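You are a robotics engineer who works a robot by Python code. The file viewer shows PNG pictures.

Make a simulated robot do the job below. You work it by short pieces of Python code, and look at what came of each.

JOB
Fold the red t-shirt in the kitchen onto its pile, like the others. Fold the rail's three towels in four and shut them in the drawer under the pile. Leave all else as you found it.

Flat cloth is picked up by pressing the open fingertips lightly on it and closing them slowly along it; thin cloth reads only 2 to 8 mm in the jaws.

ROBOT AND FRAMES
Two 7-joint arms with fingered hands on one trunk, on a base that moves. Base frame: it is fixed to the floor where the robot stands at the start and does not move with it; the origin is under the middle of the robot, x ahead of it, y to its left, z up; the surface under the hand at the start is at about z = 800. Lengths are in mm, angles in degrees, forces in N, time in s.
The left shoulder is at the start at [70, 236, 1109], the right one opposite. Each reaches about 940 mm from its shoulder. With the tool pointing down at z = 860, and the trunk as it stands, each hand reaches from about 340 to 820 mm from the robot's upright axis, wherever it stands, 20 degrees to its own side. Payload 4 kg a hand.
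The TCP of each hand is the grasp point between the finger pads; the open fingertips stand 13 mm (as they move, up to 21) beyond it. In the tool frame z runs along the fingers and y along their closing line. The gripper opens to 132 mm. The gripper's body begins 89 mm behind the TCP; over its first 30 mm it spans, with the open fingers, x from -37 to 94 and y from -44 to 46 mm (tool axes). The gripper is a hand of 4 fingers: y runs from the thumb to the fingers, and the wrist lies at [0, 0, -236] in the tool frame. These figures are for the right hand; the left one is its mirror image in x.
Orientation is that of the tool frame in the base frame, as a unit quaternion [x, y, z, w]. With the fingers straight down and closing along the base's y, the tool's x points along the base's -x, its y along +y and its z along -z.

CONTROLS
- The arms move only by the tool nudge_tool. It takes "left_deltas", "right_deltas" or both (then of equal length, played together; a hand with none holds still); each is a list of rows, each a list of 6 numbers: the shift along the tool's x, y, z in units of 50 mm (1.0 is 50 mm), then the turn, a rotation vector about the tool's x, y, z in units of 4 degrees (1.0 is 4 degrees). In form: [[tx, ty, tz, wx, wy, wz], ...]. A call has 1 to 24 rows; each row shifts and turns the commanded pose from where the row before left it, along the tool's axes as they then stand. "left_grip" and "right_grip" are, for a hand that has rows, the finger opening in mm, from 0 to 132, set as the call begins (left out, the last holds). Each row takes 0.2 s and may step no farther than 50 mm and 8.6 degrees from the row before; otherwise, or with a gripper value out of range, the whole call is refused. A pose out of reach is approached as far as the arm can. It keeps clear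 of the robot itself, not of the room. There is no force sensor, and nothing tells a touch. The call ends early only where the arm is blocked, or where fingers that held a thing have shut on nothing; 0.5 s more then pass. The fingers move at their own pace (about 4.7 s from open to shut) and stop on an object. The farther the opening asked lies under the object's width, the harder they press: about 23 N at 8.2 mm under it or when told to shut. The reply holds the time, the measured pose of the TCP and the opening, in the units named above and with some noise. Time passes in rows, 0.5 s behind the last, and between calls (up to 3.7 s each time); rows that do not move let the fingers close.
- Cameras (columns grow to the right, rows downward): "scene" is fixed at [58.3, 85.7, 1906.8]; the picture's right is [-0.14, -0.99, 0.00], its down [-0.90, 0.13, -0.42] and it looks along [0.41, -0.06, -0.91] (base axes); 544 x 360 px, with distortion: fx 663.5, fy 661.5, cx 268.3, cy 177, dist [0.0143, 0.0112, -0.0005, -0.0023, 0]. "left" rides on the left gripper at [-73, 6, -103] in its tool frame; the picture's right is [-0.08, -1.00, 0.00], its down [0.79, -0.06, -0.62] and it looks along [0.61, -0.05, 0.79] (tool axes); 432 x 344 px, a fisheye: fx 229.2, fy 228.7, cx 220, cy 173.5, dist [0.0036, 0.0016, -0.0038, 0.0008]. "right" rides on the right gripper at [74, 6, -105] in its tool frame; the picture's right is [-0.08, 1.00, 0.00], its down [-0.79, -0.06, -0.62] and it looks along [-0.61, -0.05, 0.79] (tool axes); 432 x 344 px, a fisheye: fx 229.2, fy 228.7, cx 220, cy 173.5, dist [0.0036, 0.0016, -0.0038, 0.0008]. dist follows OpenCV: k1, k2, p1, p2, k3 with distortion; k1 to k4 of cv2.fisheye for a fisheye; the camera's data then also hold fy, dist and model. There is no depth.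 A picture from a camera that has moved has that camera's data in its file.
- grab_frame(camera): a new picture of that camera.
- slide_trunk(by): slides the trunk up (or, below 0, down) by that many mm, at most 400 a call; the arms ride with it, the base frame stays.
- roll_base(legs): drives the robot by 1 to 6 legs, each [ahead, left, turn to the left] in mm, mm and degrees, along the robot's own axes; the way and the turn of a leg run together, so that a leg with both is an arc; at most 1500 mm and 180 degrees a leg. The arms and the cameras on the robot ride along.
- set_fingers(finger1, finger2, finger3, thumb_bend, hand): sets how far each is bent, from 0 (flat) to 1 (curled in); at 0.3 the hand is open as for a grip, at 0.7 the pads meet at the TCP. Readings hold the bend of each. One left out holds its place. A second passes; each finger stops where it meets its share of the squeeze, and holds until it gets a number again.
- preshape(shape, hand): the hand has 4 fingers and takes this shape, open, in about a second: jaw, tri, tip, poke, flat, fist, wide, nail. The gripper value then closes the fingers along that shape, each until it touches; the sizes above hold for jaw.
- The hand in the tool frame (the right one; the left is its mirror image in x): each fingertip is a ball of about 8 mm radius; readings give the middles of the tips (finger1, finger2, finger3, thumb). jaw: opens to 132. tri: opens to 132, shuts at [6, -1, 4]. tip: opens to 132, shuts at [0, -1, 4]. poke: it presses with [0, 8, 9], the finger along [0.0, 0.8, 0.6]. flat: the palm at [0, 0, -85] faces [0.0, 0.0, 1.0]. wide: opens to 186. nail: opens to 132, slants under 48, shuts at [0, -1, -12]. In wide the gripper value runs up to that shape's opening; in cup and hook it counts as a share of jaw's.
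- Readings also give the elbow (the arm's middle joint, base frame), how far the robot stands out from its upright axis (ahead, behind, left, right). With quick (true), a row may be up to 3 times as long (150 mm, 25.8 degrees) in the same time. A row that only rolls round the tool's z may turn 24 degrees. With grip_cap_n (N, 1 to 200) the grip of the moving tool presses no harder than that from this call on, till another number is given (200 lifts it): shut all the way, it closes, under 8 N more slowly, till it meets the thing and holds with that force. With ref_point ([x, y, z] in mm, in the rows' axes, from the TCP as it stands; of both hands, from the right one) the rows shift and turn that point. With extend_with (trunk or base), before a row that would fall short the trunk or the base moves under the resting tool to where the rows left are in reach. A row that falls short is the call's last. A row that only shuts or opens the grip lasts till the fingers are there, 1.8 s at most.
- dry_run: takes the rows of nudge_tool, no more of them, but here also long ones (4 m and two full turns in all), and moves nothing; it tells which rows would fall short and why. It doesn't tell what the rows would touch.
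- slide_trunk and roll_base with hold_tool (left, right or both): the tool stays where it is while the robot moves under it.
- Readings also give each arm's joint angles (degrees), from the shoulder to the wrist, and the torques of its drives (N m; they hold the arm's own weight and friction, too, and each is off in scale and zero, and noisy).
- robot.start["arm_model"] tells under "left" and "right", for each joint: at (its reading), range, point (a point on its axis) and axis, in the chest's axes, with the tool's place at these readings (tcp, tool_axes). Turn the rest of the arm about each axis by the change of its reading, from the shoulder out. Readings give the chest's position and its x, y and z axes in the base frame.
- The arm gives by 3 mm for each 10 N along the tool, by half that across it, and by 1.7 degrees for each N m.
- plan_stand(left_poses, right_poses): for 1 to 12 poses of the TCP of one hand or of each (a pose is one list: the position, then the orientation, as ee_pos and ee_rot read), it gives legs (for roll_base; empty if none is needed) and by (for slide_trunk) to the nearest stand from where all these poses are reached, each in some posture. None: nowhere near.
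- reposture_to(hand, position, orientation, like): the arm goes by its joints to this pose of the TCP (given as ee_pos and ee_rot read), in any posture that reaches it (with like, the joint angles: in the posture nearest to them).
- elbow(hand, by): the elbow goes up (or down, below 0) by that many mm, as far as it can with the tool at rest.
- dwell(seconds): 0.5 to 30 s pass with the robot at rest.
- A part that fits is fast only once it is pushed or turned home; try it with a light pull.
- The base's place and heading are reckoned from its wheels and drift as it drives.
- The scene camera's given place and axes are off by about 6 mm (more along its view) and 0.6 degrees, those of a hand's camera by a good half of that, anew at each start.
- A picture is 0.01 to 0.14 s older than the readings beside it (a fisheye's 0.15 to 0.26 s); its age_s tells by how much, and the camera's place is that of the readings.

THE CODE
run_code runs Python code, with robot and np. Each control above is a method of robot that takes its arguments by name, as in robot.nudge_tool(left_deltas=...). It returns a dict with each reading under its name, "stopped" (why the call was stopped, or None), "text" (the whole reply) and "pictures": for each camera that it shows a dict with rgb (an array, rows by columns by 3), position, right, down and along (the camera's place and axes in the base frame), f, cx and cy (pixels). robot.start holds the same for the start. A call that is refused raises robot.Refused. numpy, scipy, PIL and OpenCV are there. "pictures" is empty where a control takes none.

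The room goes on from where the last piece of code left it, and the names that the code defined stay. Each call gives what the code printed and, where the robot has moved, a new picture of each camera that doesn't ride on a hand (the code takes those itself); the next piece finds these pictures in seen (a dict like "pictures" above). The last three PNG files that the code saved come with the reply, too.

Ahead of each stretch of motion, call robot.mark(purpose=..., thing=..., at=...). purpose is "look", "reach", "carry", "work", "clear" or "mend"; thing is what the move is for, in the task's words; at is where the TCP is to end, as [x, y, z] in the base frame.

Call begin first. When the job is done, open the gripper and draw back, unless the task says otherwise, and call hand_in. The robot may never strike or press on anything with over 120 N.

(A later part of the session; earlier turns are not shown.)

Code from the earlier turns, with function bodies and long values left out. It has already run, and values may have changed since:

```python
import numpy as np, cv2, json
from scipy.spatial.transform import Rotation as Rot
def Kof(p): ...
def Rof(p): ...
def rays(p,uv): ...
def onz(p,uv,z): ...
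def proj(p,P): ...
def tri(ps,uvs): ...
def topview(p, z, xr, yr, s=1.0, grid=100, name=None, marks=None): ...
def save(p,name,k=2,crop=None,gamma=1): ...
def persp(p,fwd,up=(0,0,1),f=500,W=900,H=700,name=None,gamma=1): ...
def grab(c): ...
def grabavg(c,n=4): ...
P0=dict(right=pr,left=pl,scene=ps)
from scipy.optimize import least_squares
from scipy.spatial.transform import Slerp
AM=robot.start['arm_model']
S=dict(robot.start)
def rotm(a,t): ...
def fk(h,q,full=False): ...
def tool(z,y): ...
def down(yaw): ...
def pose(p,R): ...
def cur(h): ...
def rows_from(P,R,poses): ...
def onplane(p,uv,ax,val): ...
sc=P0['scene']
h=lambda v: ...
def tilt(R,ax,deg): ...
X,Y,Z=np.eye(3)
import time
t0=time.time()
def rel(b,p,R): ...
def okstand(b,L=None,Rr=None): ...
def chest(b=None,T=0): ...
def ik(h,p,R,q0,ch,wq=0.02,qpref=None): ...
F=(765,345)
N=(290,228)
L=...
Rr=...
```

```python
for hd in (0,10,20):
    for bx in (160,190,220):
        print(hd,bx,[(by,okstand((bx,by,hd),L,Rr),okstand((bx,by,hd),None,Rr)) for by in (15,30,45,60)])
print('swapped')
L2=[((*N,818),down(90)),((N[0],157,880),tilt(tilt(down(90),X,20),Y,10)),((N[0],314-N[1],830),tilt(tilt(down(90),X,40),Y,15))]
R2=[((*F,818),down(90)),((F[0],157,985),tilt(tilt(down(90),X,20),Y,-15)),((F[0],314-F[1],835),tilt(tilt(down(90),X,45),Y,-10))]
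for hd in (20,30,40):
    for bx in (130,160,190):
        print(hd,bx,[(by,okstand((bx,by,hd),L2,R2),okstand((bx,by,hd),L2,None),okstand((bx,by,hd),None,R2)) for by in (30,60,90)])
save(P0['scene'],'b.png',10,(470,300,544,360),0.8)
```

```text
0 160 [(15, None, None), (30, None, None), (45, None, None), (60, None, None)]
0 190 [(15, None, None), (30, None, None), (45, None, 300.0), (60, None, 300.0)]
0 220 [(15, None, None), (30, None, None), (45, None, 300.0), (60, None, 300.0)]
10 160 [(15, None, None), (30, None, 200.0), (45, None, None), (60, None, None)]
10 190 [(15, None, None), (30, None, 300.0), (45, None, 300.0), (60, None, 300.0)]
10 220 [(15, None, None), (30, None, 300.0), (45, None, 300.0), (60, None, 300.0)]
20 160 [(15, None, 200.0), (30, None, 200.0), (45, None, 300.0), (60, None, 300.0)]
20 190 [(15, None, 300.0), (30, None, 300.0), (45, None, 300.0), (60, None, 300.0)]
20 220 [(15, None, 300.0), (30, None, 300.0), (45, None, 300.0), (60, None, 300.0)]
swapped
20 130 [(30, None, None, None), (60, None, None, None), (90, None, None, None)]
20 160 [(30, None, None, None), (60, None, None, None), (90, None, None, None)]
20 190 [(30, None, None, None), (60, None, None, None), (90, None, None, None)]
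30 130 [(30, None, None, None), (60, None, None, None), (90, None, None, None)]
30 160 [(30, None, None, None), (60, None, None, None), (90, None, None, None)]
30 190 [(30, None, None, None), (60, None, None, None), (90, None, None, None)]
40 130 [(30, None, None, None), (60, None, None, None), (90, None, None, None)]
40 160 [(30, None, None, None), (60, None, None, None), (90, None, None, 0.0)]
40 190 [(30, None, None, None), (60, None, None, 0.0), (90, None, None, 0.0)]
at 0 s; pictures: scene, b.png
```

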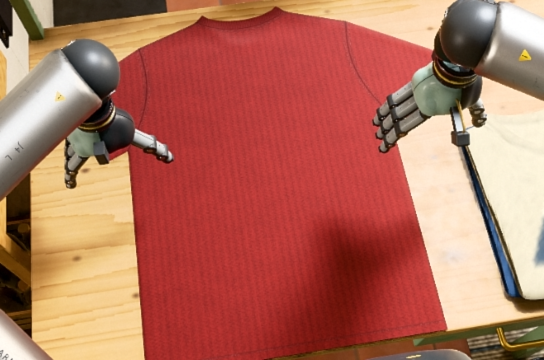

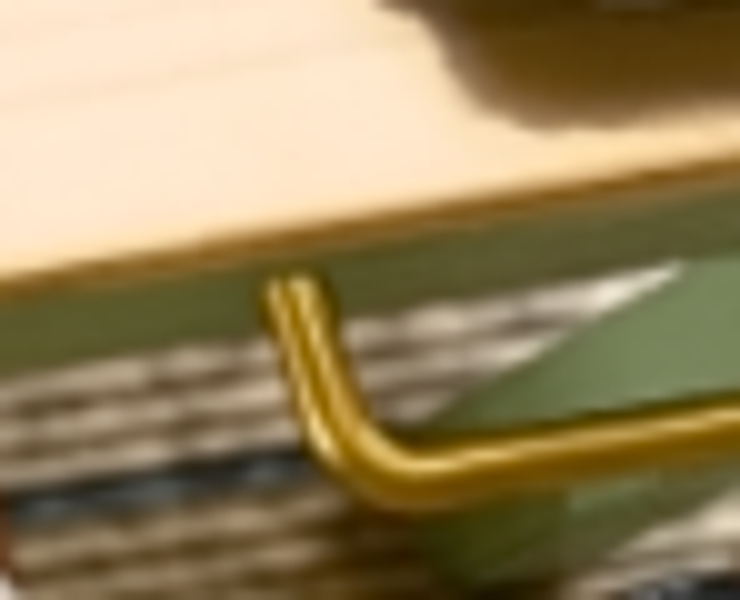

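```python
def vshift(b,T,p,R):
    # pose as it would be relative to the robot standing at b with trunk T, expressed at the present stand
    x,y,hd=S['robot x, y, heading']; Tn=S['chest position'][2]-1108.4
    Rb=rotm(Z,np.radians(b[2]));Rn=rotm(Z,np.radians(hd))
    q=Rb.T@(np.array(p,float)-np.array([b[0],b[1],T]))
    return Rn@q+np.array([x,y,Tn]),Rn@Rb.T@R
def dry(L=None,Rr=None,b=None,T=0,full=False):
    kw={}
    for h,PP in (('left',L),('right',Rr)):
        if PP:
            if b is not None: PP=[vshift(b,T,*x) for x in PP]
            kw[h+'_deltas']=rows_from(*cur(h),PP)
    r=robot.dry_run(**kw)
    t=[l for l in r['text'].split('\n') if 'fingertips' not in l]
    return t if full else [l[:150] for l in t]
def arc(h,G,yf,R0,tx,ty,n=6,z0=818,z1=832,hk=0.9):
    out=[];r=G[1]-yf
    for s in np.linspace(0,1,n+1):
        a=np.pi*s
        out.append((np.array([G[0],yf+r*np.cos(a),z0+(z1-z0)*s+hk*abs(r)*np.sin(a)]),tilt(tilt(R0,X,tx*s*np.sign(r)),Y,ty*s)))
    return out
def test(b,T,F,N,txF=15,tyF=-35,txN=45,tyN=15,yawF=90,yawN=90):
    L=[((*F,900),down(yawF))]*2+arc('left',F,157,down(yawF),txF,tyF,hk=.8)
    Rr=[((420,50,900),down(yawN)),((*N,870),down(yawN))]+arc('right',N,157,down(yawN),txN,tyN,hk=.7)
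    return dry(L,Rr,b,T)
for b,T in [((130,80,-10),200),((130,80,0),200),((150,60,0),200),((150,40,0),200),((170,15,0),250),((100,80,0),100),((100,80,-10),100)]:
    print(b,T,test(b,T,F,N))
```

```text
(130, 80, -10) 200 ["right hand would fall short: row 2, 3, 4, 5 (row 2: the arm would meet the robot's body; short by 78.0 mm and 0.0 degrees; another posture of the arm "]
(130, 80, 0) 200 ["left hand would fall short: row 9 (row 9: the arm would meet the robot's body; short by 29.0 mm and 2.0 degrees; another posture of the arm reaches th", "right hand would fall short: row 2, 3, 4 (row 2: the arm would meet the robot's body; short by 47.0 mm and 0.0 degrees; another posture of the arm rea"]
(150, 60, 0) 200 ["right hand would fall short: row 2, 3, 4, 5, 6, 7 (row 2: the arm would meet the robot's body; short by 82.0 mm and 0.0 degrees; another posture of th"]
(150, 40, 0) 200 ["right hand would fall short: row 2, 3, 4, 5, 6, 7 (row 2: the arm would meet the robot's body; short by 79.0 mm and 0.0 degrees; another posture of th"]
(170, 15, 0) 250 ["right hand would fall short: row 2, 3, 4, 5 (row 2: the arm would meet the robot's body; short by 113.0 mm and 0.0 degrees; another posture of the arm"]
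(100, 80, 0) 100 ["right hand would fall short: row 2, 3, 7, 8, 9 (row 2: the arm would meet the robot's body; short by 40.0 mm and 0.0 degrees; another posture of the a"]
(100, 80, -10) 100 ["right hand would fall short: row 2, 3, 4 (row 2: the arm would meet the robot's body; short by 78.0 mm and 0.0 degrees; another posture of the arm rea"]
at 0 s; pictures: scene
```

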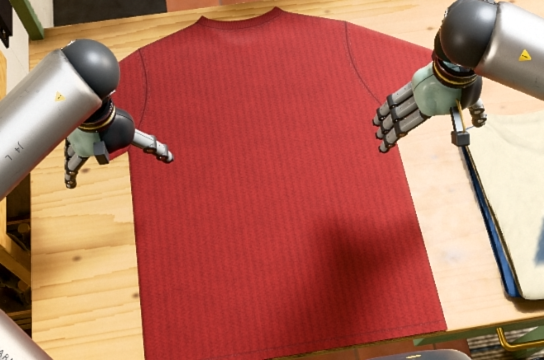

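```python
import re
def short(t):
    o=[]
    for l in t:
        m=re.match(r'(\w+) hand would fall short: row ([\d, ]+) \(row \d+: (.*?); short by ([\d.]+) mm and ([\d.]+)',l)
        o.append(f"{m[1][0]}:{m[2].replace(' ','')} {m[3][:32]} {m[4]}/{m[5]}" if m else l[:40])
    return o
def test(b,T,F,N,txF=0,tyF=-40,txN=45,tyN=15,yawF=-90,yawN=-90,t0F=-8,t0N=8,midF=0,midN=180):
    RF=tilt(down(yawF),Y,t0F);RN=tilt(down(yawN),Y,t0N)
    L=[((650,320,930),down(midF if yawF==-90 else 90)),((*F,900),RF)]+arc('left',F,157,RF,txF,tyF,hk=.8)
    Rr=[((420,50,900),down(midN if yawN==-90 else 90)),((*N,870),RN)]+arc('right',N,157,RN,txN,tyN,hk=.7)
    return short(dry(L,Rr,b,T,full=True))
F=(768,345);N=(290,228)
for midF in (0,180):
  for midN in (0,180): print(midF,midN,test((50,100,0),50,F,N,midF=midF,midN=midN))
```

```text
0 0 ['l:1,2,3,4,5,6,7,8,9 joint 3, 7 at its end (1 is at t 41.0/33.0', 'r:1,2,3,4,5,6,7,8,9 joint 5, 7 at its end (1 is at t 52.0/16.0']
0 180 ['l:1,2,3,4,5,6,7,8,9 joint 3, 7 at its end (1 is at t 41.0/33.0']
180 0 ['r:1,2,3,4,5,6,7,8,9 joint 5, 7 at its end (1 is at t 52.0/16.0']
180 180 ['every row is in reach']
at 0 s; pictures: scene
```

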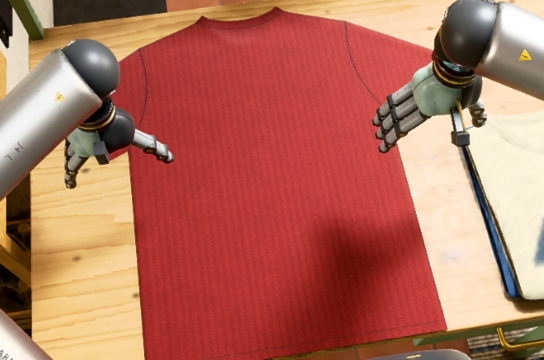

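```python
for b in [(50,100,0),(65,100,0),(50,80,0),(65,115,0),(50,100,-8)]:
  for T in (0,50,100):
    print(b,T,test(b,T,F,N,midF=180,midN=180,t0F=0,t0N=0,tyF=-45),test(b,T,F,N,midF=180,midN=180,t0F=-3,t0N=3,txF=20,tyF=-50,txN=55))
```

```text
(50, 100, 0) 0 ['r:7,8,9 joint 4 at its end (1 is at the  26.0/6.0'] ["l:9 the arm would meet the robot's b 10.0/1.0", 'r:7,8,9 joint 4 at its end (1 is at the  31.0/9.0']
(50, 100, 0) 50 ["r:2,7,8,9 the arm would meet the robot's b 6.0/2.0"] ["l:9 the arm would meet the robot's b 29.0/3.0", 'r:7,8 joint 4 at its end (1 is at the  17.0/4.0']
(50, 100, 0) 100 ["r:2 the arm would meet the robot's b 13.0/5.0"] ["l:9 the arm would meet the robot's b 51.0/5.0"]
(65, 100, 0) 0 ['r:7,8,9 joint 4, 5 at its end (1 is at t 34.0/8.0'] ["l:8,9 the arm would meet the robot's b 32.0/3.0", 'r:6,7,8,9 joint 4 at its end (1 is at the  6.0/1.0']
(65, 100, 0) 50 ["r:2,7,8,9 the arm would meet the robot's b 7.0/3.0"] ["l:9 the arm would meet the robot's b 29.0/3.0", 'r:7,8,9 joint 4 at its end (1 is at the  32.0/9.0']
(65, 100, 0) 100 ["r:2 the arm would meet the robot's b 13.0/5.0"] ["l:9 the arm would meet the robot's b 48.0/5.0"]
(50, 80, 0) 0 ['l:2 joint 3 at its end (1 is at the  4.0/2.0', "r:2,7,8,9 the arm would meet the robot's b 13.0/5.0"] ["r:2,7,8,9 the arm would meet the robot's b 13.0/5.0"]
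(50, 80, 0) 50 ["r:2,8,9 the arm would meet the robot's b 27.0/11.0"] ["l:9 the arm would meet the robot's b 6.0/1.0", "r:2 the arm would meet the robot's b 12.0/5.0"]
(50, 80, 0) 100 ["r:2 the arm would meet the robot's b 25.0/10.0"] ["l:9 the arm would meet the robot's b 29.0/3.0", "r:2 the arm would meet the robot's b 20.0/8.0"]
(65, 115, 0) 0 ['r:6,7,8,9 joint 4 at its end (1 is at the  12.0/2.0'] ["l:8,9 the arm would meet the robot's b 42.0/4.0", 'r:6,7,8,9 joint 4 at its end (1 is at the  15.0/4.0']
(65, 115, 0) 50 ['r:6,7,8,9 joint 4 at its end (1 is at the  5.0/1.0'] ["l:9 the arm would meet the robot's b 46.0/5.0", 'r:6,7,8,9 joint 4 at its end (1 is at the  7.0/2.0']
(65, 115, 0) 100 ['r:7,8 joint 4, 5 at its end (1 is at t 15.0/3.0'] ["l:9 the arm would meet the robot's b 67.0/7.0", 'r:7 joint 4 at its end (1 is at the  16.0/4.0']
(50, 100, -8) 0 ["r:2,8 the arm would meet the robot's b 32.0/13.0"] ["r:2 the arm would meet the robot's b 27.0/11.0"]
(50, 100, -8) 50 ["r:2 the arm would meet the robot's b 40.0/16.0"] ["r:2 the arm would meet the robot's b 33.0/13.0"]
(50, 100, -8) 100 ["r:2 the arm would meet the robot's b 40.0/16.0"] ["r:2 the arm would meet the robot's b 40.0/16.0"]
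at 0 s; pictures: scene
```

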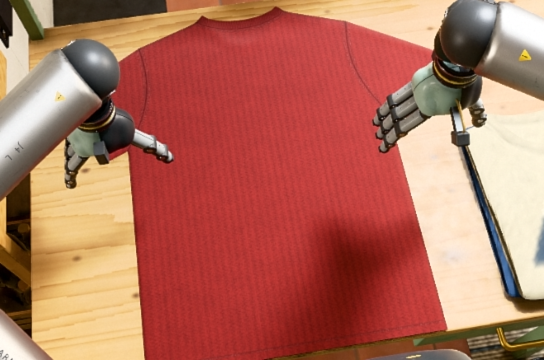

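```python
CMD={}
LOG=[]
def upd(r,sync=False):
    for k,v in r.items():
        if k not in('pictures',): S[k]=v
    if r.get('stopped'): print('STOPPED:',r['stopped']); sync=True
    if sync:
        for h in('left','right'): CMD[h]=cur(h)
    return r
def stat(hs=('left','right')):
    for h in hs:
        P,R=cur(h); e=P-CMD[h][0]
        print(h,P.round(1),'err',e.round(1),round(np.degrees(Rot.from_matrix(CMD[h][1].T@R).magnitude()),1),'w',S[h+'_width'],'q',np.round(S[h+'_joint angles']).astype(int).tolist())
    print('t',S['t'],'base',S['robot x, y, heading'],'chest',S['chest position'])
def roll(legs,**kw):
    r=upd(robot.roll_base(legs=legs,**kw),True);return r
def trunk(by,**kw):
    r=upd(robot.slide_trunk(by=by,**kw),True);return r
robot.mark(purpose='reach',thing='red t-shirt, left sleeve and hem',at=[768,345,818])
r=roll([[50,97,0]]);print(r['text'])
r=trunk(70);stat()
print(r['text'])
```

```text
t: 1.6
left_ee_pos: [592.7, 360.2, 964.8]
left_ee_rot: [0.002, 1.0, -0.004, -0.003]
left_width: 131.8
left_shape: jaw
left_bend: [0.3, 0.3, 0.3, 0.3]
left_fingertips: [[-23.4, 73.9, 4.5], [1.1, 74.1, 4.8], [23.1, 74.1, 5.3], [0.0, -76.8, 4.2]]
left_joint angles: [136.4, 35.4, -130.4, 98.3, -74.9, 34.9, -125.9]
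left_joint torques: [16.46, -5.84, 6.69, -4.17, -0.38, -0.22, 0.49]
left_elbow: [340.0, 515.0, 1310.0]
right_ee_pos: [553.8, -117.3, 1029.8]
right_ee_rot: [0.002, 1.0, -0.004, 0.001]
right_width: 131.8
right_shape: jaw
right_bend: [0.3, 0.3, 0.3, 0.3]
right_fingertips: [[23.1, 74.4, 4.5], [-0.3, 73.6, 4.7], [-22.2, 74.3, 5.1], [0.2, -75.1, 4.5]]
right_joint angles: [146.5, 31.0, -129.3, 104.0, -75.1, 43.1, 62.2]
right_joint torques: [14.46, -0.9, 8.3, -5.69, -0.05, 0.26, -0.38]
right_elbow: [309.0, -296.0, 1355.9]
trunk travel left (down, up): [-588.0, 352.0]
robot x, y, heading: [48.5, 99.6, -0.1]
stands out: [640.0, 290.0, 500.0, 470.0]
chest position: [55.6, 99.7, 1108.3]
chest axes: [[1.0, -0.0003, -0.0042], [0.0003, 1.0, -0.0013], [0.0042, 0.0013, 1.0]]
left [ 592.6  359.2 1034.6] err [0. 0. 0.] 0.0 w 131.8 q [136, 35, -131, 98, -75, 35, -126]
right [ 553.5 -119.2 1099.6] err [0. 0. 0.] 0.0 w 131.8 q [146, 31, -129, 104, -75, 43, 62]
t 3.1 base [48.5, 99.5, -0.1] chest [55.4, 98.4, 1178.7]
t: 3.1
left_ee_pos: [592.6, 359.2, 1034.6]
left_ee_rot: [0.002, 1.0, -0.003, -0.003]
left_width: 131.8
left_shape: jaw
left_bend: [0.3, 0.3, 0.3, 0.3]
left_fingertips: [[-23.4, 73.9, 4.5], [1.1, 74.1, 4.8], [23.1, 74.1, 5.3], [0.0, -76.8, 4.2]]
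left_joint angles: [136.5, 35.4, -130.7, 98.4, -74.6, 34.9, -125.8]
left_joint torques: [16.4, -6.48, 6.42, -4.68, -0.48, -0.16, 0.49]
left_elbow: [340.0, 515.1, 1380.0]
right_ee_pos: [553.5, -119.2, 1099.6]
right_ee_rot: [0.003, 1.0, -0.004, 0.002]
right_width: 131.8
right_shape: jaw
right_bend: [0.3, 0.3, 0.3, 0.3]
right_fingertips: [[23.1, 74.4, 4.5], [-0.3, 73.6, 4.7], [-22.2, 74.3, 5.1], [0.2, -75.1, 4.5]]
right_joint angles: [146.4, 31.1, -129.3, 104.0, -75.2, 43.0, 62.1]
right_joint torques: [14.1, -2.28, 8.28, -6.32, -0.02, 0.36, -0.44]
right_elbow: [309.0, -295.9, 1425.9]
trunk travel left (down, up): [-658.0, 282.0]
robot x, y, heading: [48.5, 99.5, -0.1]
stands out: [640.0, 290.0, 500.0, 480.0]
chest position: [55.4, 98.4, 1178.7]
chest axes: [[1.0, -0.0006, -0.0037], [0.0006, 1.0, -0.0001], [0.0037, 0.0001, 1.0]]
at 3 s; pictures: scene
```

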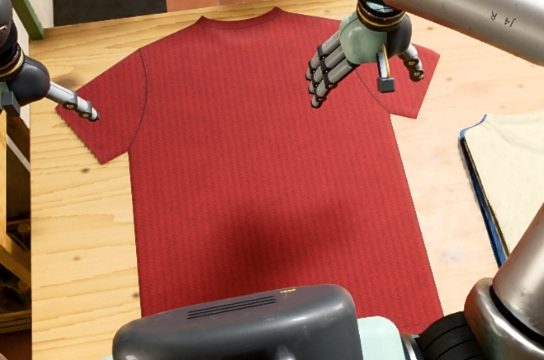

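```python
P1=dict(scene=grabavg('scene',4),left=grabavg('left',5),right=grabavg('right',6))
print(P1['scene']['position'])
topview(P1['scene'],802,(200,1000),(-550,500),1.1,name='a.png')
save(P1['left'],'b.png',2.5);save(P1['right'],'c.png',2.5,gamma=1.5)
```

```text
[  58.3   85.7 1906.8]
at 3 s; pictures: a.png, b.png, c.png
```

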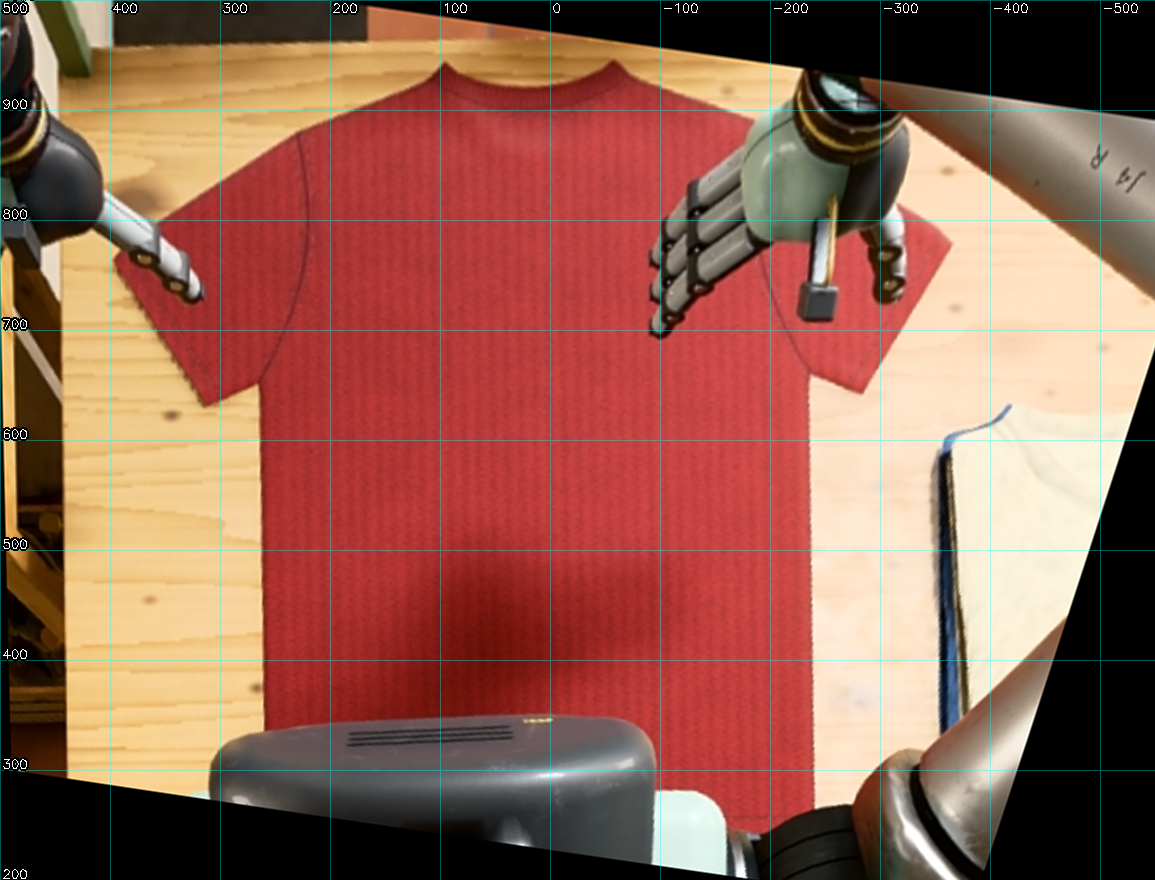

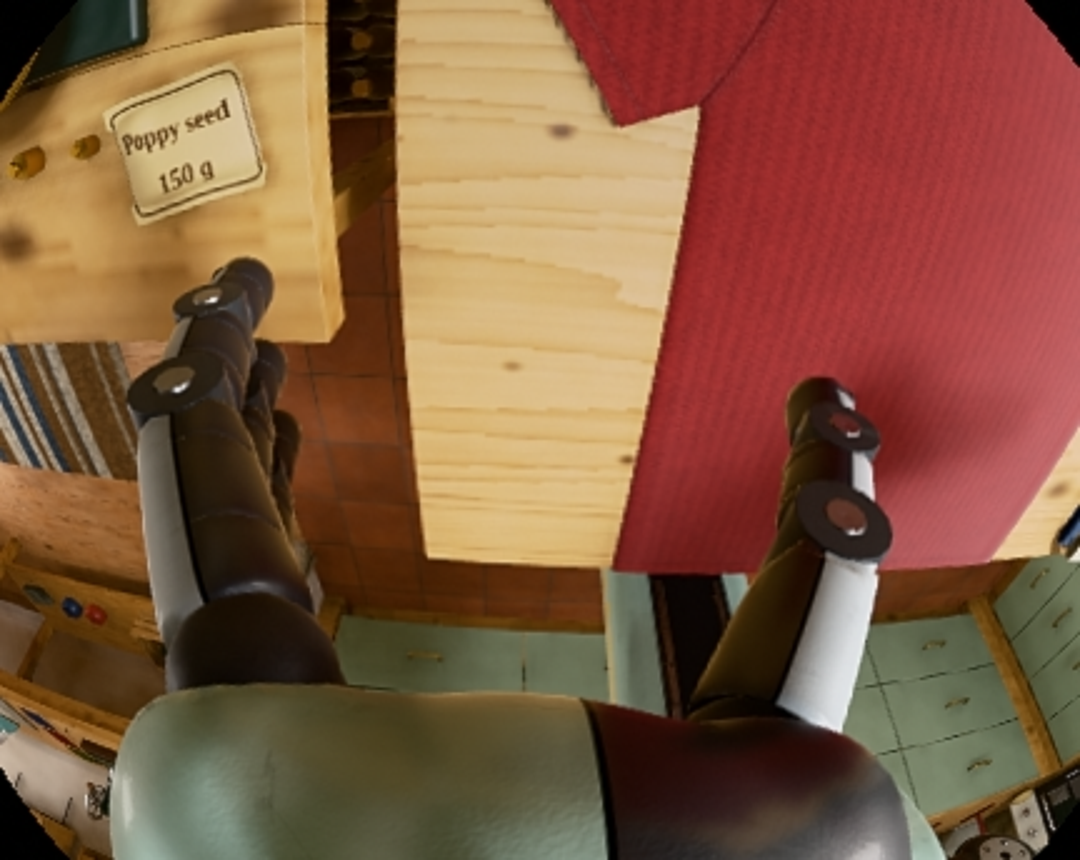

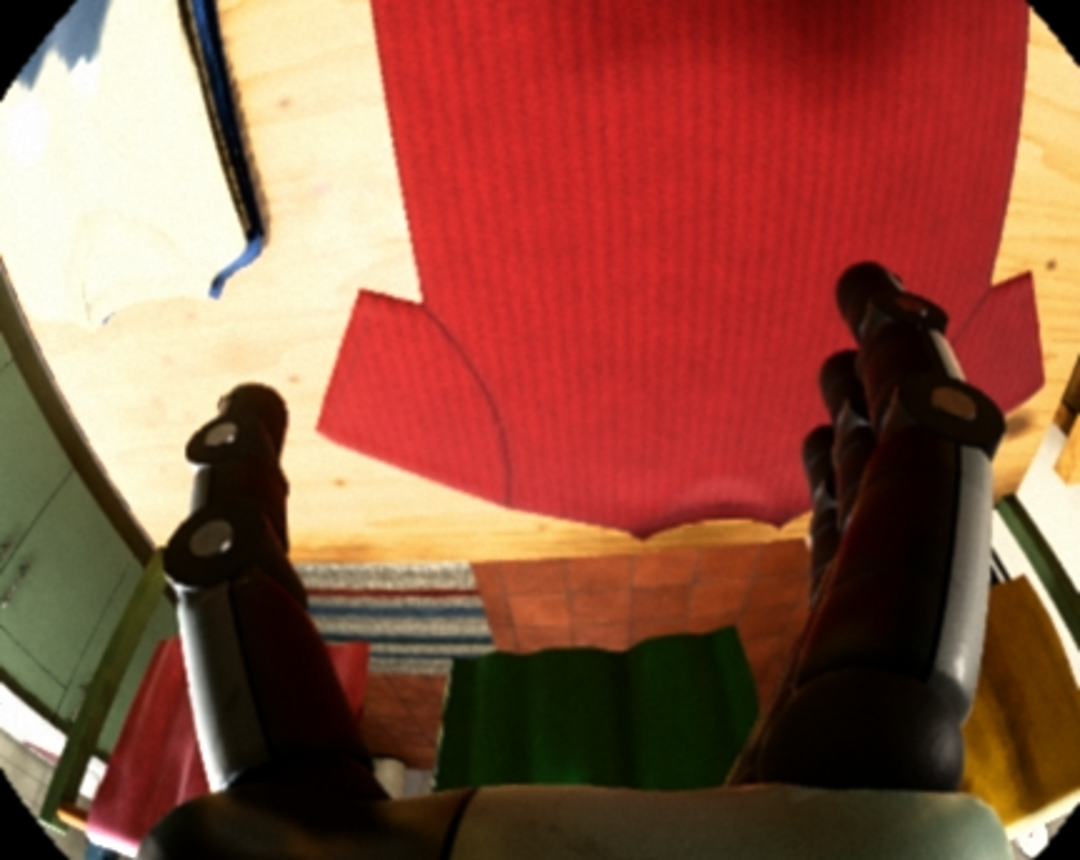

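```python
def px(v,k,crop=(0,0)): return ((v[0]+.5)/k-.5+crop[0],(v[1]+.5)/k-.5+crop[1])
a,b_=P0['right'],P1['right']
for n,u,v in [('green',(451,600),(455,660)),('pink',(380,588),(369,643)),('slvtip',(330,415),(317,430)),('slvlow',(387,307),(360,289)),('pit',(442,319),(423,302)),('pilecollar',(243,305),(214,297)),('knot',(313,376),(294,379)),('knot',(346,455),(340,483))]:
    print(n,tri([a,b_],[px(u,2),px(v,2.5)]))
a,b_=P0['left'],P1['left']
for n,u,v in [('k1',(291,37),(561,131)),('k2',(274,276),(512,366)),('k3',(402,369),(627,459)),('slv',(346,24),(622,127))]:
    print(n,tri([a,b_],[px(u,2),px(v,2.5)]))
print(onplane(P1['right'],[px(v,2.5) for v in [(70,817),(455,660),(735,628),(1025,577),(165,640),(369,643),(1040,825)]],0,950))
print(onz(P1['right'],[px(v,2.5) for v in [(214,297),(106,322),(160,560),(1000,505)]],820).round())
print(onz(P1['left'],[px(v,2.5) for v in [(427,558),(613,570),(992,563),(698,107),(622,127)]],802).round())
vr=persp(P1['right'],(1,0,-0.45),f=330,W=1300,H=800,name='a.png')
```

```text
green (array([ 935.7, -241.2,  947.8]), [1.1, 1.1])
pink (array([ 919.1, -320.8,  939.7]), [0.4, 0.4])
slvtip (array([ 769.8, -359.7,  804.2]), [0.1, 0.1])
slvlow (array([ 633.1, -274.2,  812.3]), [0.1, 0.1])
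pit (array([ 654. , -229.1,  805.2]), [0.5, 0.5])
pilecollar (array([ 616.4, -402.8,  816.6]), [1.0, 1.0])
knot (array([ 710.9, -362.1,  806.2]), [0.3, 0.3])
knot (array([ 835.1, -356.5,  807.6]), [0.2, 0.2])
k1 (array([617.7, 352.3, 784.5]), [0.0, 0.0])
k2 (array([450.5, 373.9, 786.6]), [0.4, 0.4])
k3 (array([366.9, 277.4, 785.4]), [0.1, 0.1])
slv (array([624.4, 317.5, 792.4]), [0.3, 0.3])
[[ 950. -641. 1181.]
 [ 950. -245.  939.]
 [ 950.   22.  920.]
 [ 950.  389.  922.]
 [ 950. -598.  941.]
 [ 950. -336.  922.]
 [ 950.  270. 1190.]]
[[ 616. -401.  820.]
 [ 616. -537.  820.]
 [ 950. -673.  820.]
 [ 935.  403.  820.]]
[[ 246.  447.  802.]
 [ 241.  272.  802.]
 [ 232. -229.  802.]
 [ 644.  277.  802.]
 [ 626.  319.  802.]]
at 3 s; pictures: a.png
```

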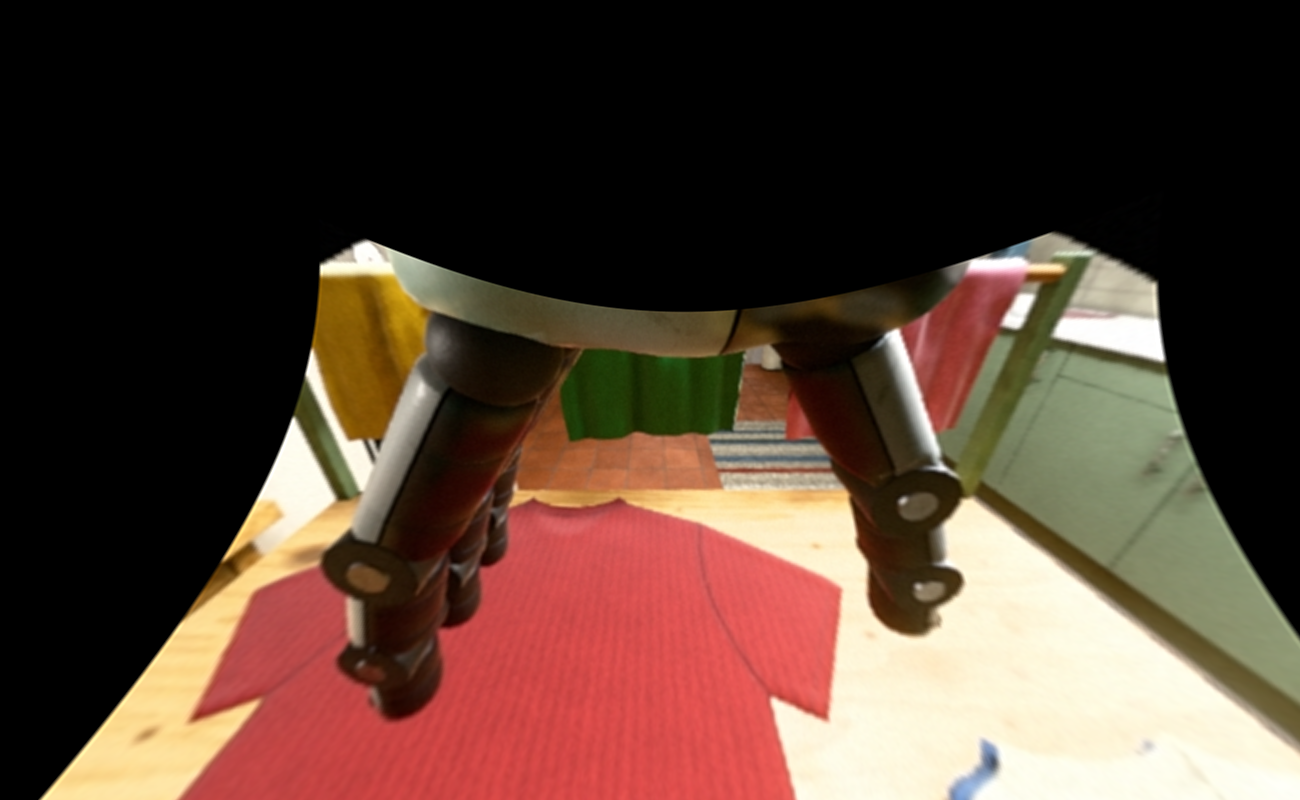

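```python
from scipy.interpolate import PchipInterpolator, CubicSpline
from scipy.spatial.transform import RotationSpline
def densify(start,keys,m=400,times=None,smooth=True):
    K=[start]+list(keys)
    Ps=np.array([k[0] for k in K],float);Rs=Rot.from_matrix(np.array([k[1] for k in K]))
    t=times
    s=np.linspace(0,1,m)
    if smooth and len(K)>2:
        P=PchipInterpolator(t,Ps)(s)
    else: P=np.stack([np.interp(s,t,Ps[:,i]) for i in range(3)],1)
    R=Slerp(t,Rs)(s)
    return P,R
def seglen(start,keys):
    K=[start]+list(keys)
    return np.array([max(np.linalg.norm(np.array(b[0],float)-np.array(a[0],float))/50,np.degrees(Rot.from_matrix(a[1].T@b[1]).magnitude())/8.6,1e-3) for a,b in zip(K[:-1],K[1:])])
def plan(L=None,Rr=None,step=44,ang=8.2,n=None,ease=True,smooth=True,start=None):
    start=start or CMD
    H={h:k for h,k in(('left',L),('right',Rr)) if k}
    same=len({len(k) for k in H.values()})==1
    sl={h:seglen(start[h],k) for h,k in H.items()}
    if same:
        mx=np.max(list(sl.values()),0); sl={h:mx for h in H}
    D={h:densify(start[h],k,times=np.r_[0,np.cumsum(sl[h])/sl[h].sum()].clip(0,1)*1.0 if False else np.r_[0,np.cumsum(sl[h])[:-1]/sl[h].sum(),1.0],smooth=smooth) for h,k in H.items()}
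    c=np.zeros(399)
    for h,(P,R) in D.items():
        c=np.maximum(c,np.maximum(np.linalg.norm(np.diff(P,axis=0),axis=1)/step,np.degrees((R[:-1].inv()*R[1:]).magnitude())/ang))
    c=np.r_[0,np.cumsum(c+1e-9)]
    N=max(1,int(np.ceil(c[-1]+(1 if ease and c[-1]>2 else 0))),n or 0)
    w=np.ones(N)
    if ease and N>2: w[0]=w[-1]=.5
    u=np.cumsum(w)/w.sum()*c[-1]
    idx=np.interp(u,c,np.arange(400))
    out={}
    for h,(P,R) in D.items():
        Pi=np.stack([np.interp(idx,np.arange(400),P[:,i]) for i in range(3)],1)
        Ri=Slerp(np.arange(400),R)(np.clip(idx,0,399)).as_matrix()
        out[h]=list(zip(Pi,Ri))
    return out
def check(pl):
    N=len(next(iter(pl.values()))); idx=np.unique(np.linspace(0,N-1,min(N,24)).round().astype(int))
    r=robot.dry_run(**{h+'_deltas':rows_from(*CMD[h],[v[i] for i in idx]) for h,v in pl.items()})
    return N,[l for l in r['text'].split('\n') if 'fingertips' not in l]
def run(pl,lg=None,rg=None,**kw):
    N=len(next(iter(pl.values()))); k=int(np.ceil(N/24)); b=np.linspace(0,N,k+1).round().astype(int)
    for i in range(k):
        a={h+'_deltas':rows_from(*CMD[h],v[b[i]:b[i+1]]) for h,v in pl.items()}
        if i==0:
            if lg is not None:a['left_grip']=lg
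            if rg is not None:a['right_grip']=rg
        r=robot.nudge_tool(**a,**kw)
        for h,v in pl.items(): CMD[h]=v[b[i+1]-1]
        upd(r)
        if r.get('stopped'): print(r['text']);return False
        if 'short' in r['text']: print([l for l in r['text'].split('\n') if 'short' in l])
    return True
def go(L=None,Rr=None,lg=None,rg=None,step=44,ang=8.2,n=None,ease=True,smooth=True,force=False,**kw):
    pl=plan(L,Rr,step,ang,n,ease,smooth)
    N,t=check(pl)
    if t!=['every row is in reach'] and not force:
        print('NOT RUN',N,t); raise RuntimeError('dry run fails')
    ok=run(pl,lg,rg,**kw)
    if not ok: raise RuntimeError('stopped')
    return ok
def tips(h):
    P,R=cur(h); return (np.array(S[h+'_fingertips'])@R.T+P).round(1)
F=np.array([764,345.]);N=np.array([290,226.])
L=[((690,350,960),down(180)),((*F,870),down(-90))]
Rr=[((420,70,950),tilt(down(180),Y,4)),((*N,862),tilt(down(-90),Y,8))]
pl=plan(L,Rr,ang=8.4);print(check(pl))
go(L,Rr,lg=40,rg=40,ang=8.4);stat()
print(S['left_fingertips'],S['right_fingertips'],S['left_bend'])
P2=dict(left=grabavg('left',4),right=grabavg('right',5))
save(P2['left'],'b.png',2.5);save(P2['right'],'c.png',2.5,gamma=1.3)
```

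```text
(23, ['every row is in reach'])
left [762.4 345.5 871.6] err [-1.6  0.5  1.6] 0.3 w 38.7 q [99, 10, -128, 35, -75, 35, 27]
right [288.3 227.9 863.6] err [-1.7  1.9  1.6] 0.2 w 40.6 q [125, -19, -112, 116, -40, 22, -44]
t 8.9 base [48.5, 99.5, -0.1] chest [55.4, 99.8, 1178.9]
[[-23.3, 27.7, 6.4], [-0.5, 27.4, 6.1], [22.7, 28.2, 6.1], [0.2, -29.8, 3.8]] [[22.3, 27.6, 4.7], [-0.8, 28.1, 5.4], [-23.7, 27.8, 4.4], [-0.5, -29.0, 3.5]] [0.58, 0.58, 0.58, 0.58]
at 9 s; pictures: scene, b.png, c.png
```

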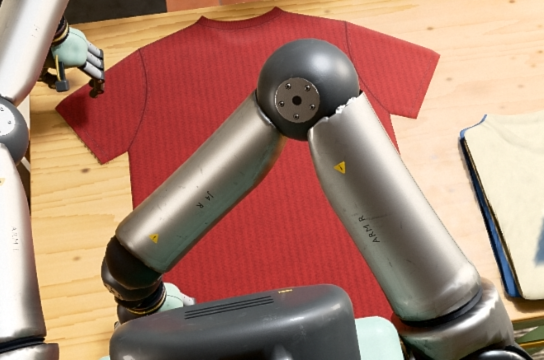

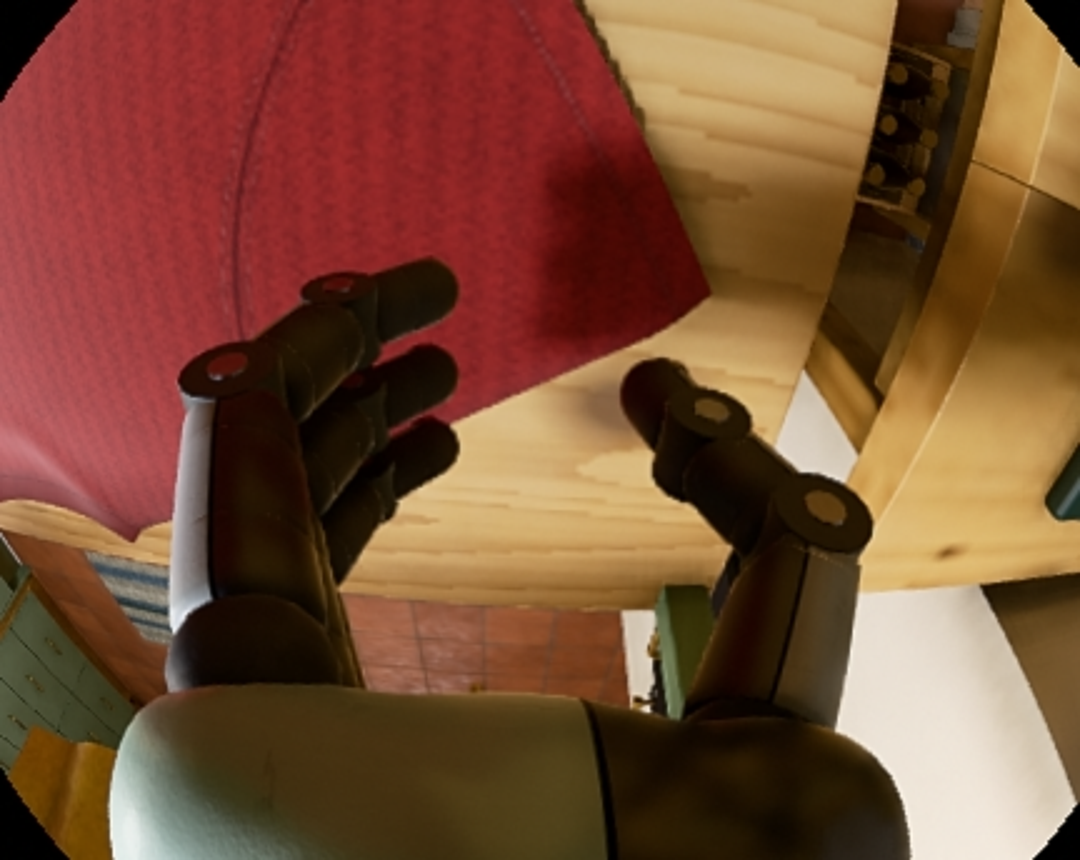

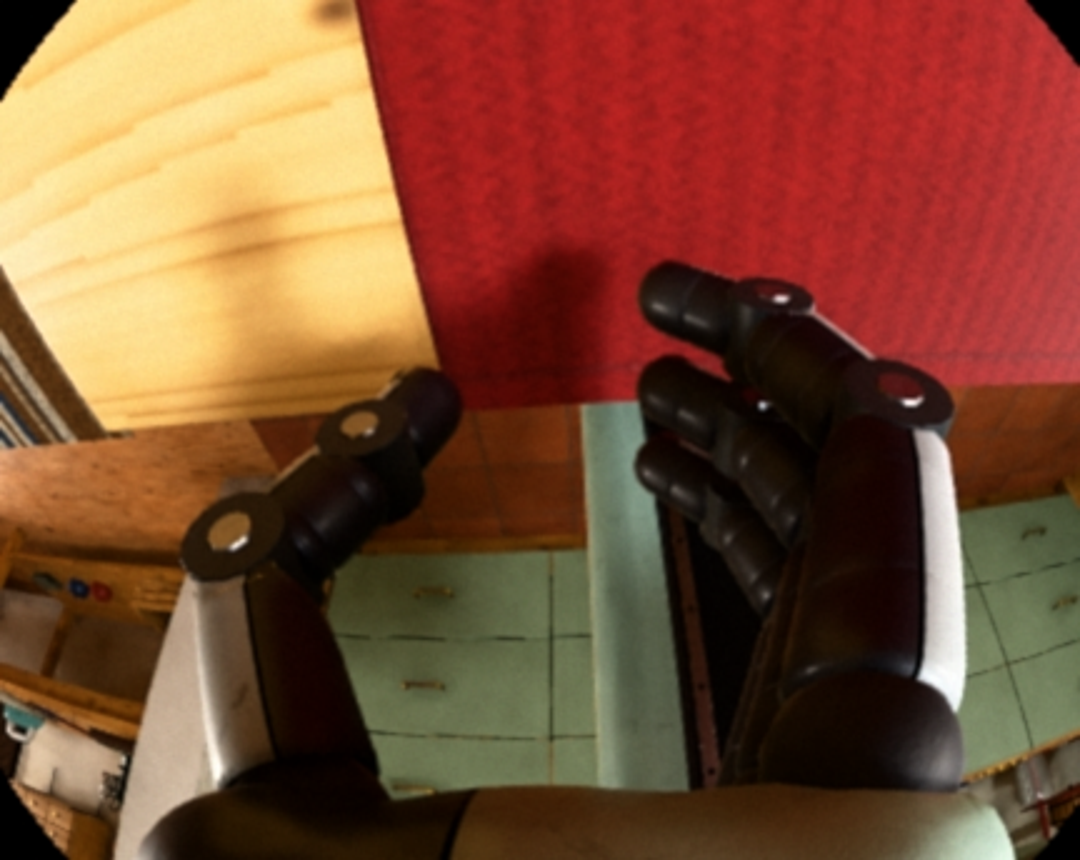

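```python
for z in (795,802,808):
    print(z,'L',onz(P2['left'],[px(v,2.5) for v in [(710,292),(456,422),(582,2),(137,541),(660,608)]],z).round().tolist())
    print(z,'R',onz(P2['right'],[px(v,2.5) for v in [(437,365),(358,2),(108,432),(582,404),(332,8)]],z).round().tolist())
print(tri([P2['left'],P1['scene']],[px((710,292),2.5),proj(P1['scene'],(765,397,802))[0]]))
print(tri([P2['right'],P0['scene']],[px((332,8),2.5),px((271,591),2)]))
print(tri([P2['right'],P1['left']],[px((108,432),2.5),px((427,558),2.5)]))
for h in('left','right'):
    print(h,tips(h).tolist(),(proj(P2[h],tips(h))*2.5+.75).round().tolist())
```

```text
795 L [[763.0, 400.0, 795.0], [827.0, 312.0, 795.0], [672.0, 346.0, 795.0], [932.0, 107.0, 795.0], [947.0, 420.0, 795.0]]
795 R [[249.0, 272.0, 795.0], [376.0, 271.0, 795.0], [230.0, 454.0, 795.0], [225.0, 220.0, 795.0], [376.0, 278.0, 795.0]]
802 L [[760.0, 398.0, 802.0], [822.0, 313.0, 802.0], [673.0, 346.0, 802.0], [923.0, 116.0, 802.0], [937.0, 417.0, 802.0]]
802 R [[255.0, 270.0, 802.0], [376.0, 269.0, 802.0], [236.0, 444.0, 802.0], [231.0, 220.0, 802.0], [376.0, 276.0, 802.0]]
808 L [[758.0, 396.0, 808.0], [817.0, 314.0, 808.0], [673.0, 346.0, 808.0], [915.0, 124.0, 808.0], [929.0, 414.0, 808.0]]
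808 R [[259.0, 268.0, 808.0], [376.0, 267.0, 808.0], [242.0, 435.0, 808.0], [237.0, 220.0, 808.0], [376.0, 274.0, 808.0]]
(array([751.8, 391. , 822.5]), [0.2, 0.2])
(array([374.1, 269. , 811. ]), [4.3, 4.3])
(array([234.1, 449.8, 795.7]), [2.6, 2.6])
left [[739.1, 317.7, 865.4], [761.9, 318.1, 865.6], [785.1, 317.3, 865.6], [762.5, 375.3, 867.7]] [[432.0, 291.0], [436.0, 382.0], [437.0, 458.0], [682.0, 406.0]]
right [[309.8, 200.4, 855.8], [286.8, 199.8, 858.3], [264.3, 200.1, 862.5], [287.3, 256.9, 860.3]] [[674.0, 303.0], [672.0, 391.0], [667.0, 468.0], [428.0, 411.0]]
at 9 s; pictures: none, as the robot has not moved
```

```python
F=np.array([760,347.]);N=np.array([282,226.])
RF=down(-90);RN=tilt(down(-90),Y,2)
def tq(): print({h:S[h+'_joint torques'] for h in('left','right')})
def ft(hs=('left','right')):
    for h in hs: print(h,'tips z',tips(h)[:,2].tolist(),'bend',S[h+'_bend'],'rel z',[t[2] for t in S[h+'_fingertips']])
go([((*F,821),RF)],[((*N,821),RN)],step=20);stat();ft();tq()
go([((*F,815),RF)],[((*N,815),RN)],step=20);stat();ft();tq()
```

```text
left [759.2 346.9 823.5] err [-0.8 -0.1  2.5] 0.3 w 38.7 q [95, 11, -127, 36, -71, 32, 29]
right [280.8 226.9 822.7] err [-1.2  0.9  1.7] 0.2 w 40.6 q [101, -19, -104, 114, -69, 4, -48]
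t 11.7 base [48.5, 99.5, -0.1] chest [55.8, 99.6, 1178.1]
left tips z [817.3, 817.5, 817.5, 819.6] bend [0.58, 0.58, 0.58, 0.58] rel z [6.4, 6.1, 6.1, 3.8]
right tips z [817.2, 817.4, 819.3, 819.2] bend [0.58, 0.58, 0.58, 0.58] rel z [4.7, 5.4, 4.4, 3.5]
{'left': [23.12, -2.3, 3.42, -4.4, -0.42, -0.31, 0.43], 'right': [11.47, 4.28, 9.37, -0.85, 0.1, 0.29, -0.46]}
left [759.2 346.7 817.3] err [-0.8 -0.3  2.3] 0.2 w 38.7 q [94, 11, -127, 35, -71, 32, 29]
right [280.6 226.9 817.3] err [-1.4  0.9  2.3] 0.2 w 40.8 q [101, -19, -104, 114, -68, 4, -48]
t 12.3 base [48.5, 99.5, -0.1] chest [55.8, 99.6, 1178.2]
left tips z [811.0, 811.3, 811.2, 813.4] bend [0.58, 0.58, 0.58, 0.58] rel z [6.4, 6.1, 6.1, 3.8]
right tips z [811.8, 812.0, 813.9, 813.8] bend [0.58, 0.58, 0.58, 0.58] rel z [4.7, 5.4, 4.4, 3.5]
{'left': [23.31, -1.86, 3.63, -3.7, -0.36, -0.21, 0.46], 'right': [10.69, 3.16, 8.95, -1.12, 0.18, 0.18, -0.46]}
at 12 s; pictures: scene
```

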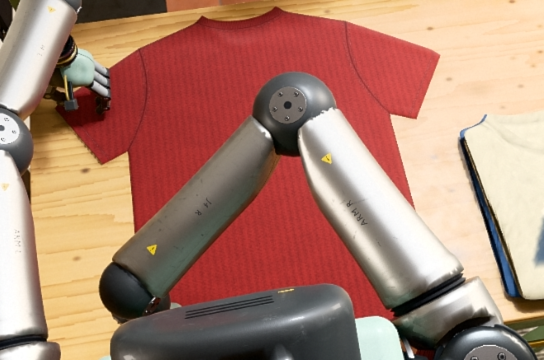

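```python
P3=dict(left=grabavg('left',4),right=grabavg('right',5))
save(P3['left'],'b.png',2.5,gamma=.7);save(P3['right'],'c.png',2.5,gamma=.8)
def planefit(pa,pb,xr,yr,zs,s=2):
    out=[]
    for z in zs:
        A=topview(pa,z,xr,yr,s,grid=0).astype(float).mean(2);B=topview(pb,z,xr,yr,s,grid=0).astype(float).mean(2)
        hp=lambda I:cv2.GaussianBlur(I,(0,0),1.5)-cv2.GaussianBlur(I,(0,0),10)
        A=hp(A)[15:-15,15:-15];B=hp(B)[15:-15,15:-15]
        out.append((A*B).sum()/np.sqrt((A*A).sum()*(B*B).sum()))
    i=int(np.argmax(out));return zs[i],round(out[i],2)
print(planefit(P2['left'],P3['left'],(700,770),(385,450),np.arange(780,820,1.)))
print(planefit(P2['right'],P3['right'],(290,365),(255,350),np.arange(780,820,1.)))
```

```text
(np.float64(794.0), np.float64(0.65))
(np.float64(804.0), np.float64(0.96))
at 12 s; pictures: b.png, c.png
```

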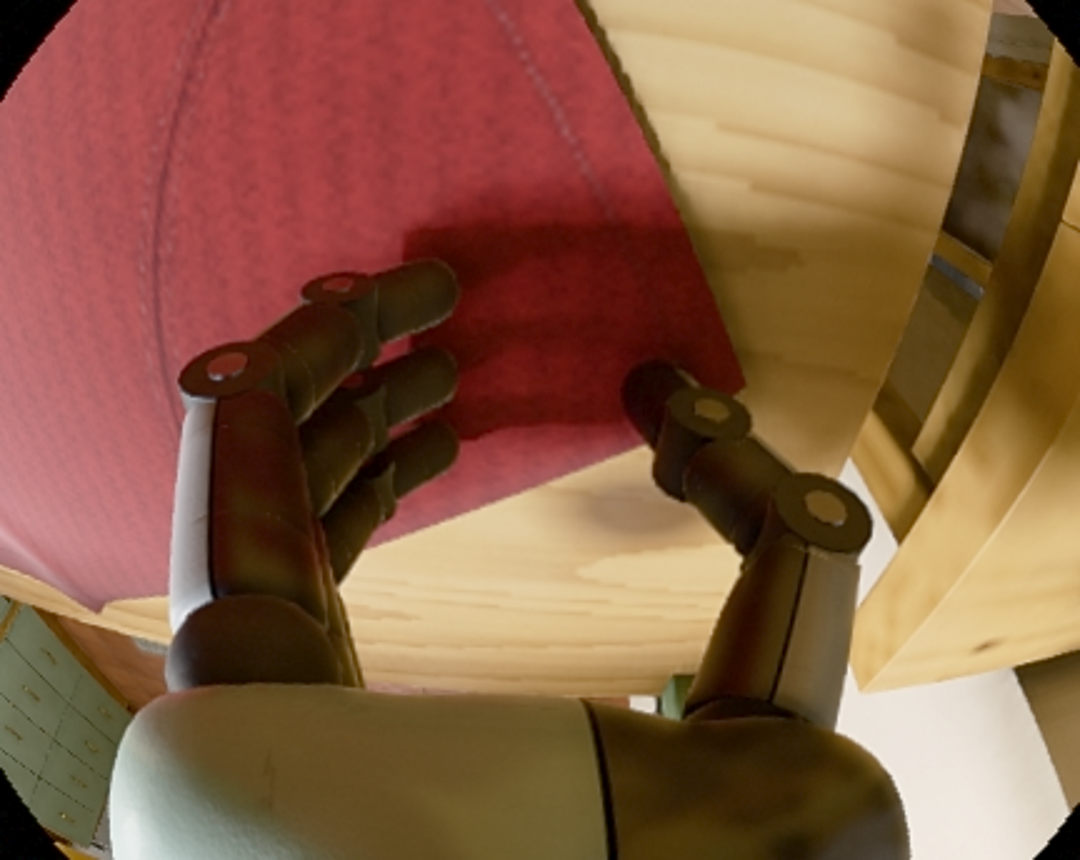

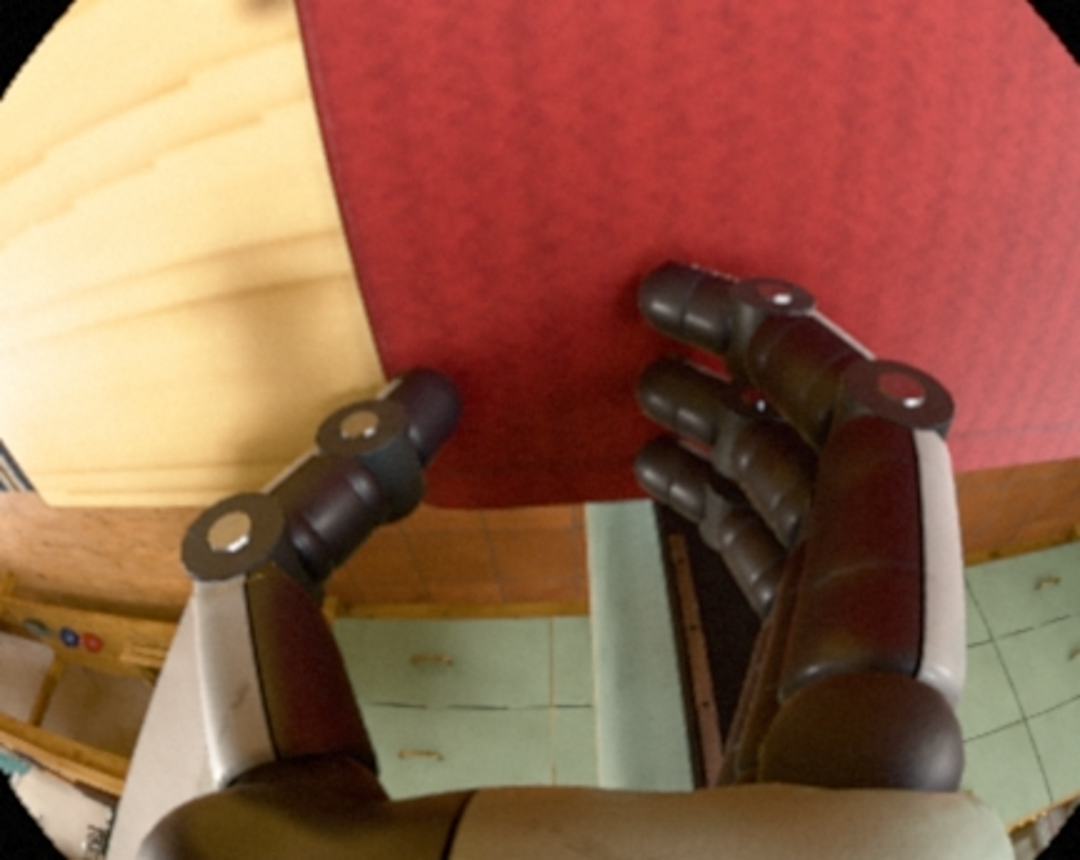

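```python
RF=tilt(down(-90),X,-2);RN=tilt(tilt(down(-90),Y,1),X,-1.5)
go([((*F,810),RF)],[((*N,811),RN)],step=20,n=2);stat();ft();tq()
```

```text
left [758.3 346.5 813.3] err [-1.7 -0.5  3.3] 0.1 w 38.7 q [94, 12, -126, 36, -70, 32, 28]
right [280.3 227.7 816.3] err [-1.7  1.7  5.3] 0.1 w 40.8 q [101, -21, -105, 113, -70, 4, -47]
t 13.2 base [48.5, 99.5, -0.1] chest [55.0, 99.1, 1178.4]
left tips z [807.9, 808.1, 808.1, 808.5] bend [0.58, 0.58, 0.58, 0.58] rel z [6.4, 6.1, 6.1, 3.8]
right tips z [811.9, 811.6, 813.0, 812.1] bend [0.58, 0.58, 0.58, 0.58] rel z [4.7, 5.4, 4.4, 3.5]
{'left': [22.3, -2.42, 2.86, -4.44, -0.18, -0.12, 0.4], 'right': [9.63, 2.55, 7.31, -1.3, 0.26, 0.1, -0.4]}
at 14 s; pictures: scene
```

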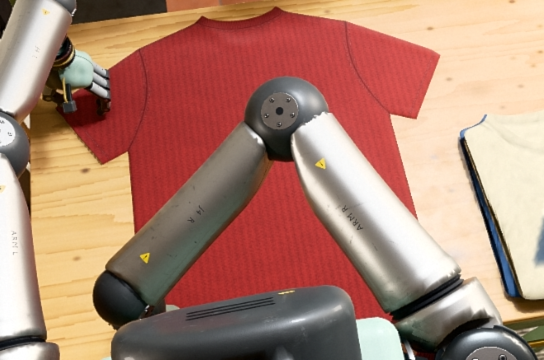

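```python
def hold(pl,n):
    return {h:v+[v[-1]]*n for h,v in pl.items()}
robot.mark(purpose='work',thing='red t-shirt, fold the left side in',at=[760,10,840])
pl=plan([((F[0],F[1]-16,808.5),RF)],[((N[0],N[1]-16,811.5),RN)],n=7,ease=False)
run(hold(pl,3),lg=0,rg=0);stat();ft();tq()
P4=dict(left=grabavg('left',4),right=grabavg('right',5))
save(P4['left'],'b.png',2.5,gamma=.7);save(P4['right'],'c.png',2.5,gamma=.8)
```

```text
left [757.8 330.6 813.4] err [-2.2 -0.4  4.9] 0.2 w 0.0 q [94, 10, -125, 36, -70, 32, 30]
right [280.3 211.  816.7] err [-1.7  1.   5.2] 0.2 w 0.0 q [101, -19, -105, 116, -70, 3, -46]
t 16.5 base [48.5, 99.5, -0.1] chest [54.5, 98.7, 1178.3]
left tips z [813.2, 808.0, 813.3, 810.3] bend [0.77, 0.7, 0.77, 0.7] rel z [0.0, 5.6, -0.2, 2.8]
right tips z [812.0, 810.9, 810.6, 812.1] bend [0.71, 0.7, 0.72, 0.69] rel z [4.4, 6.0, 6.5, 4.3]
{'left': [21.2, -2.22, 3.05, -4.07, -0.23, 0.0, 0.45], 'right': [9.74, 2.54, 7.61, -1.73, 0.5, -0.32, -0.44]}
at 16 s; pictures: scene, b.png, c.png
```

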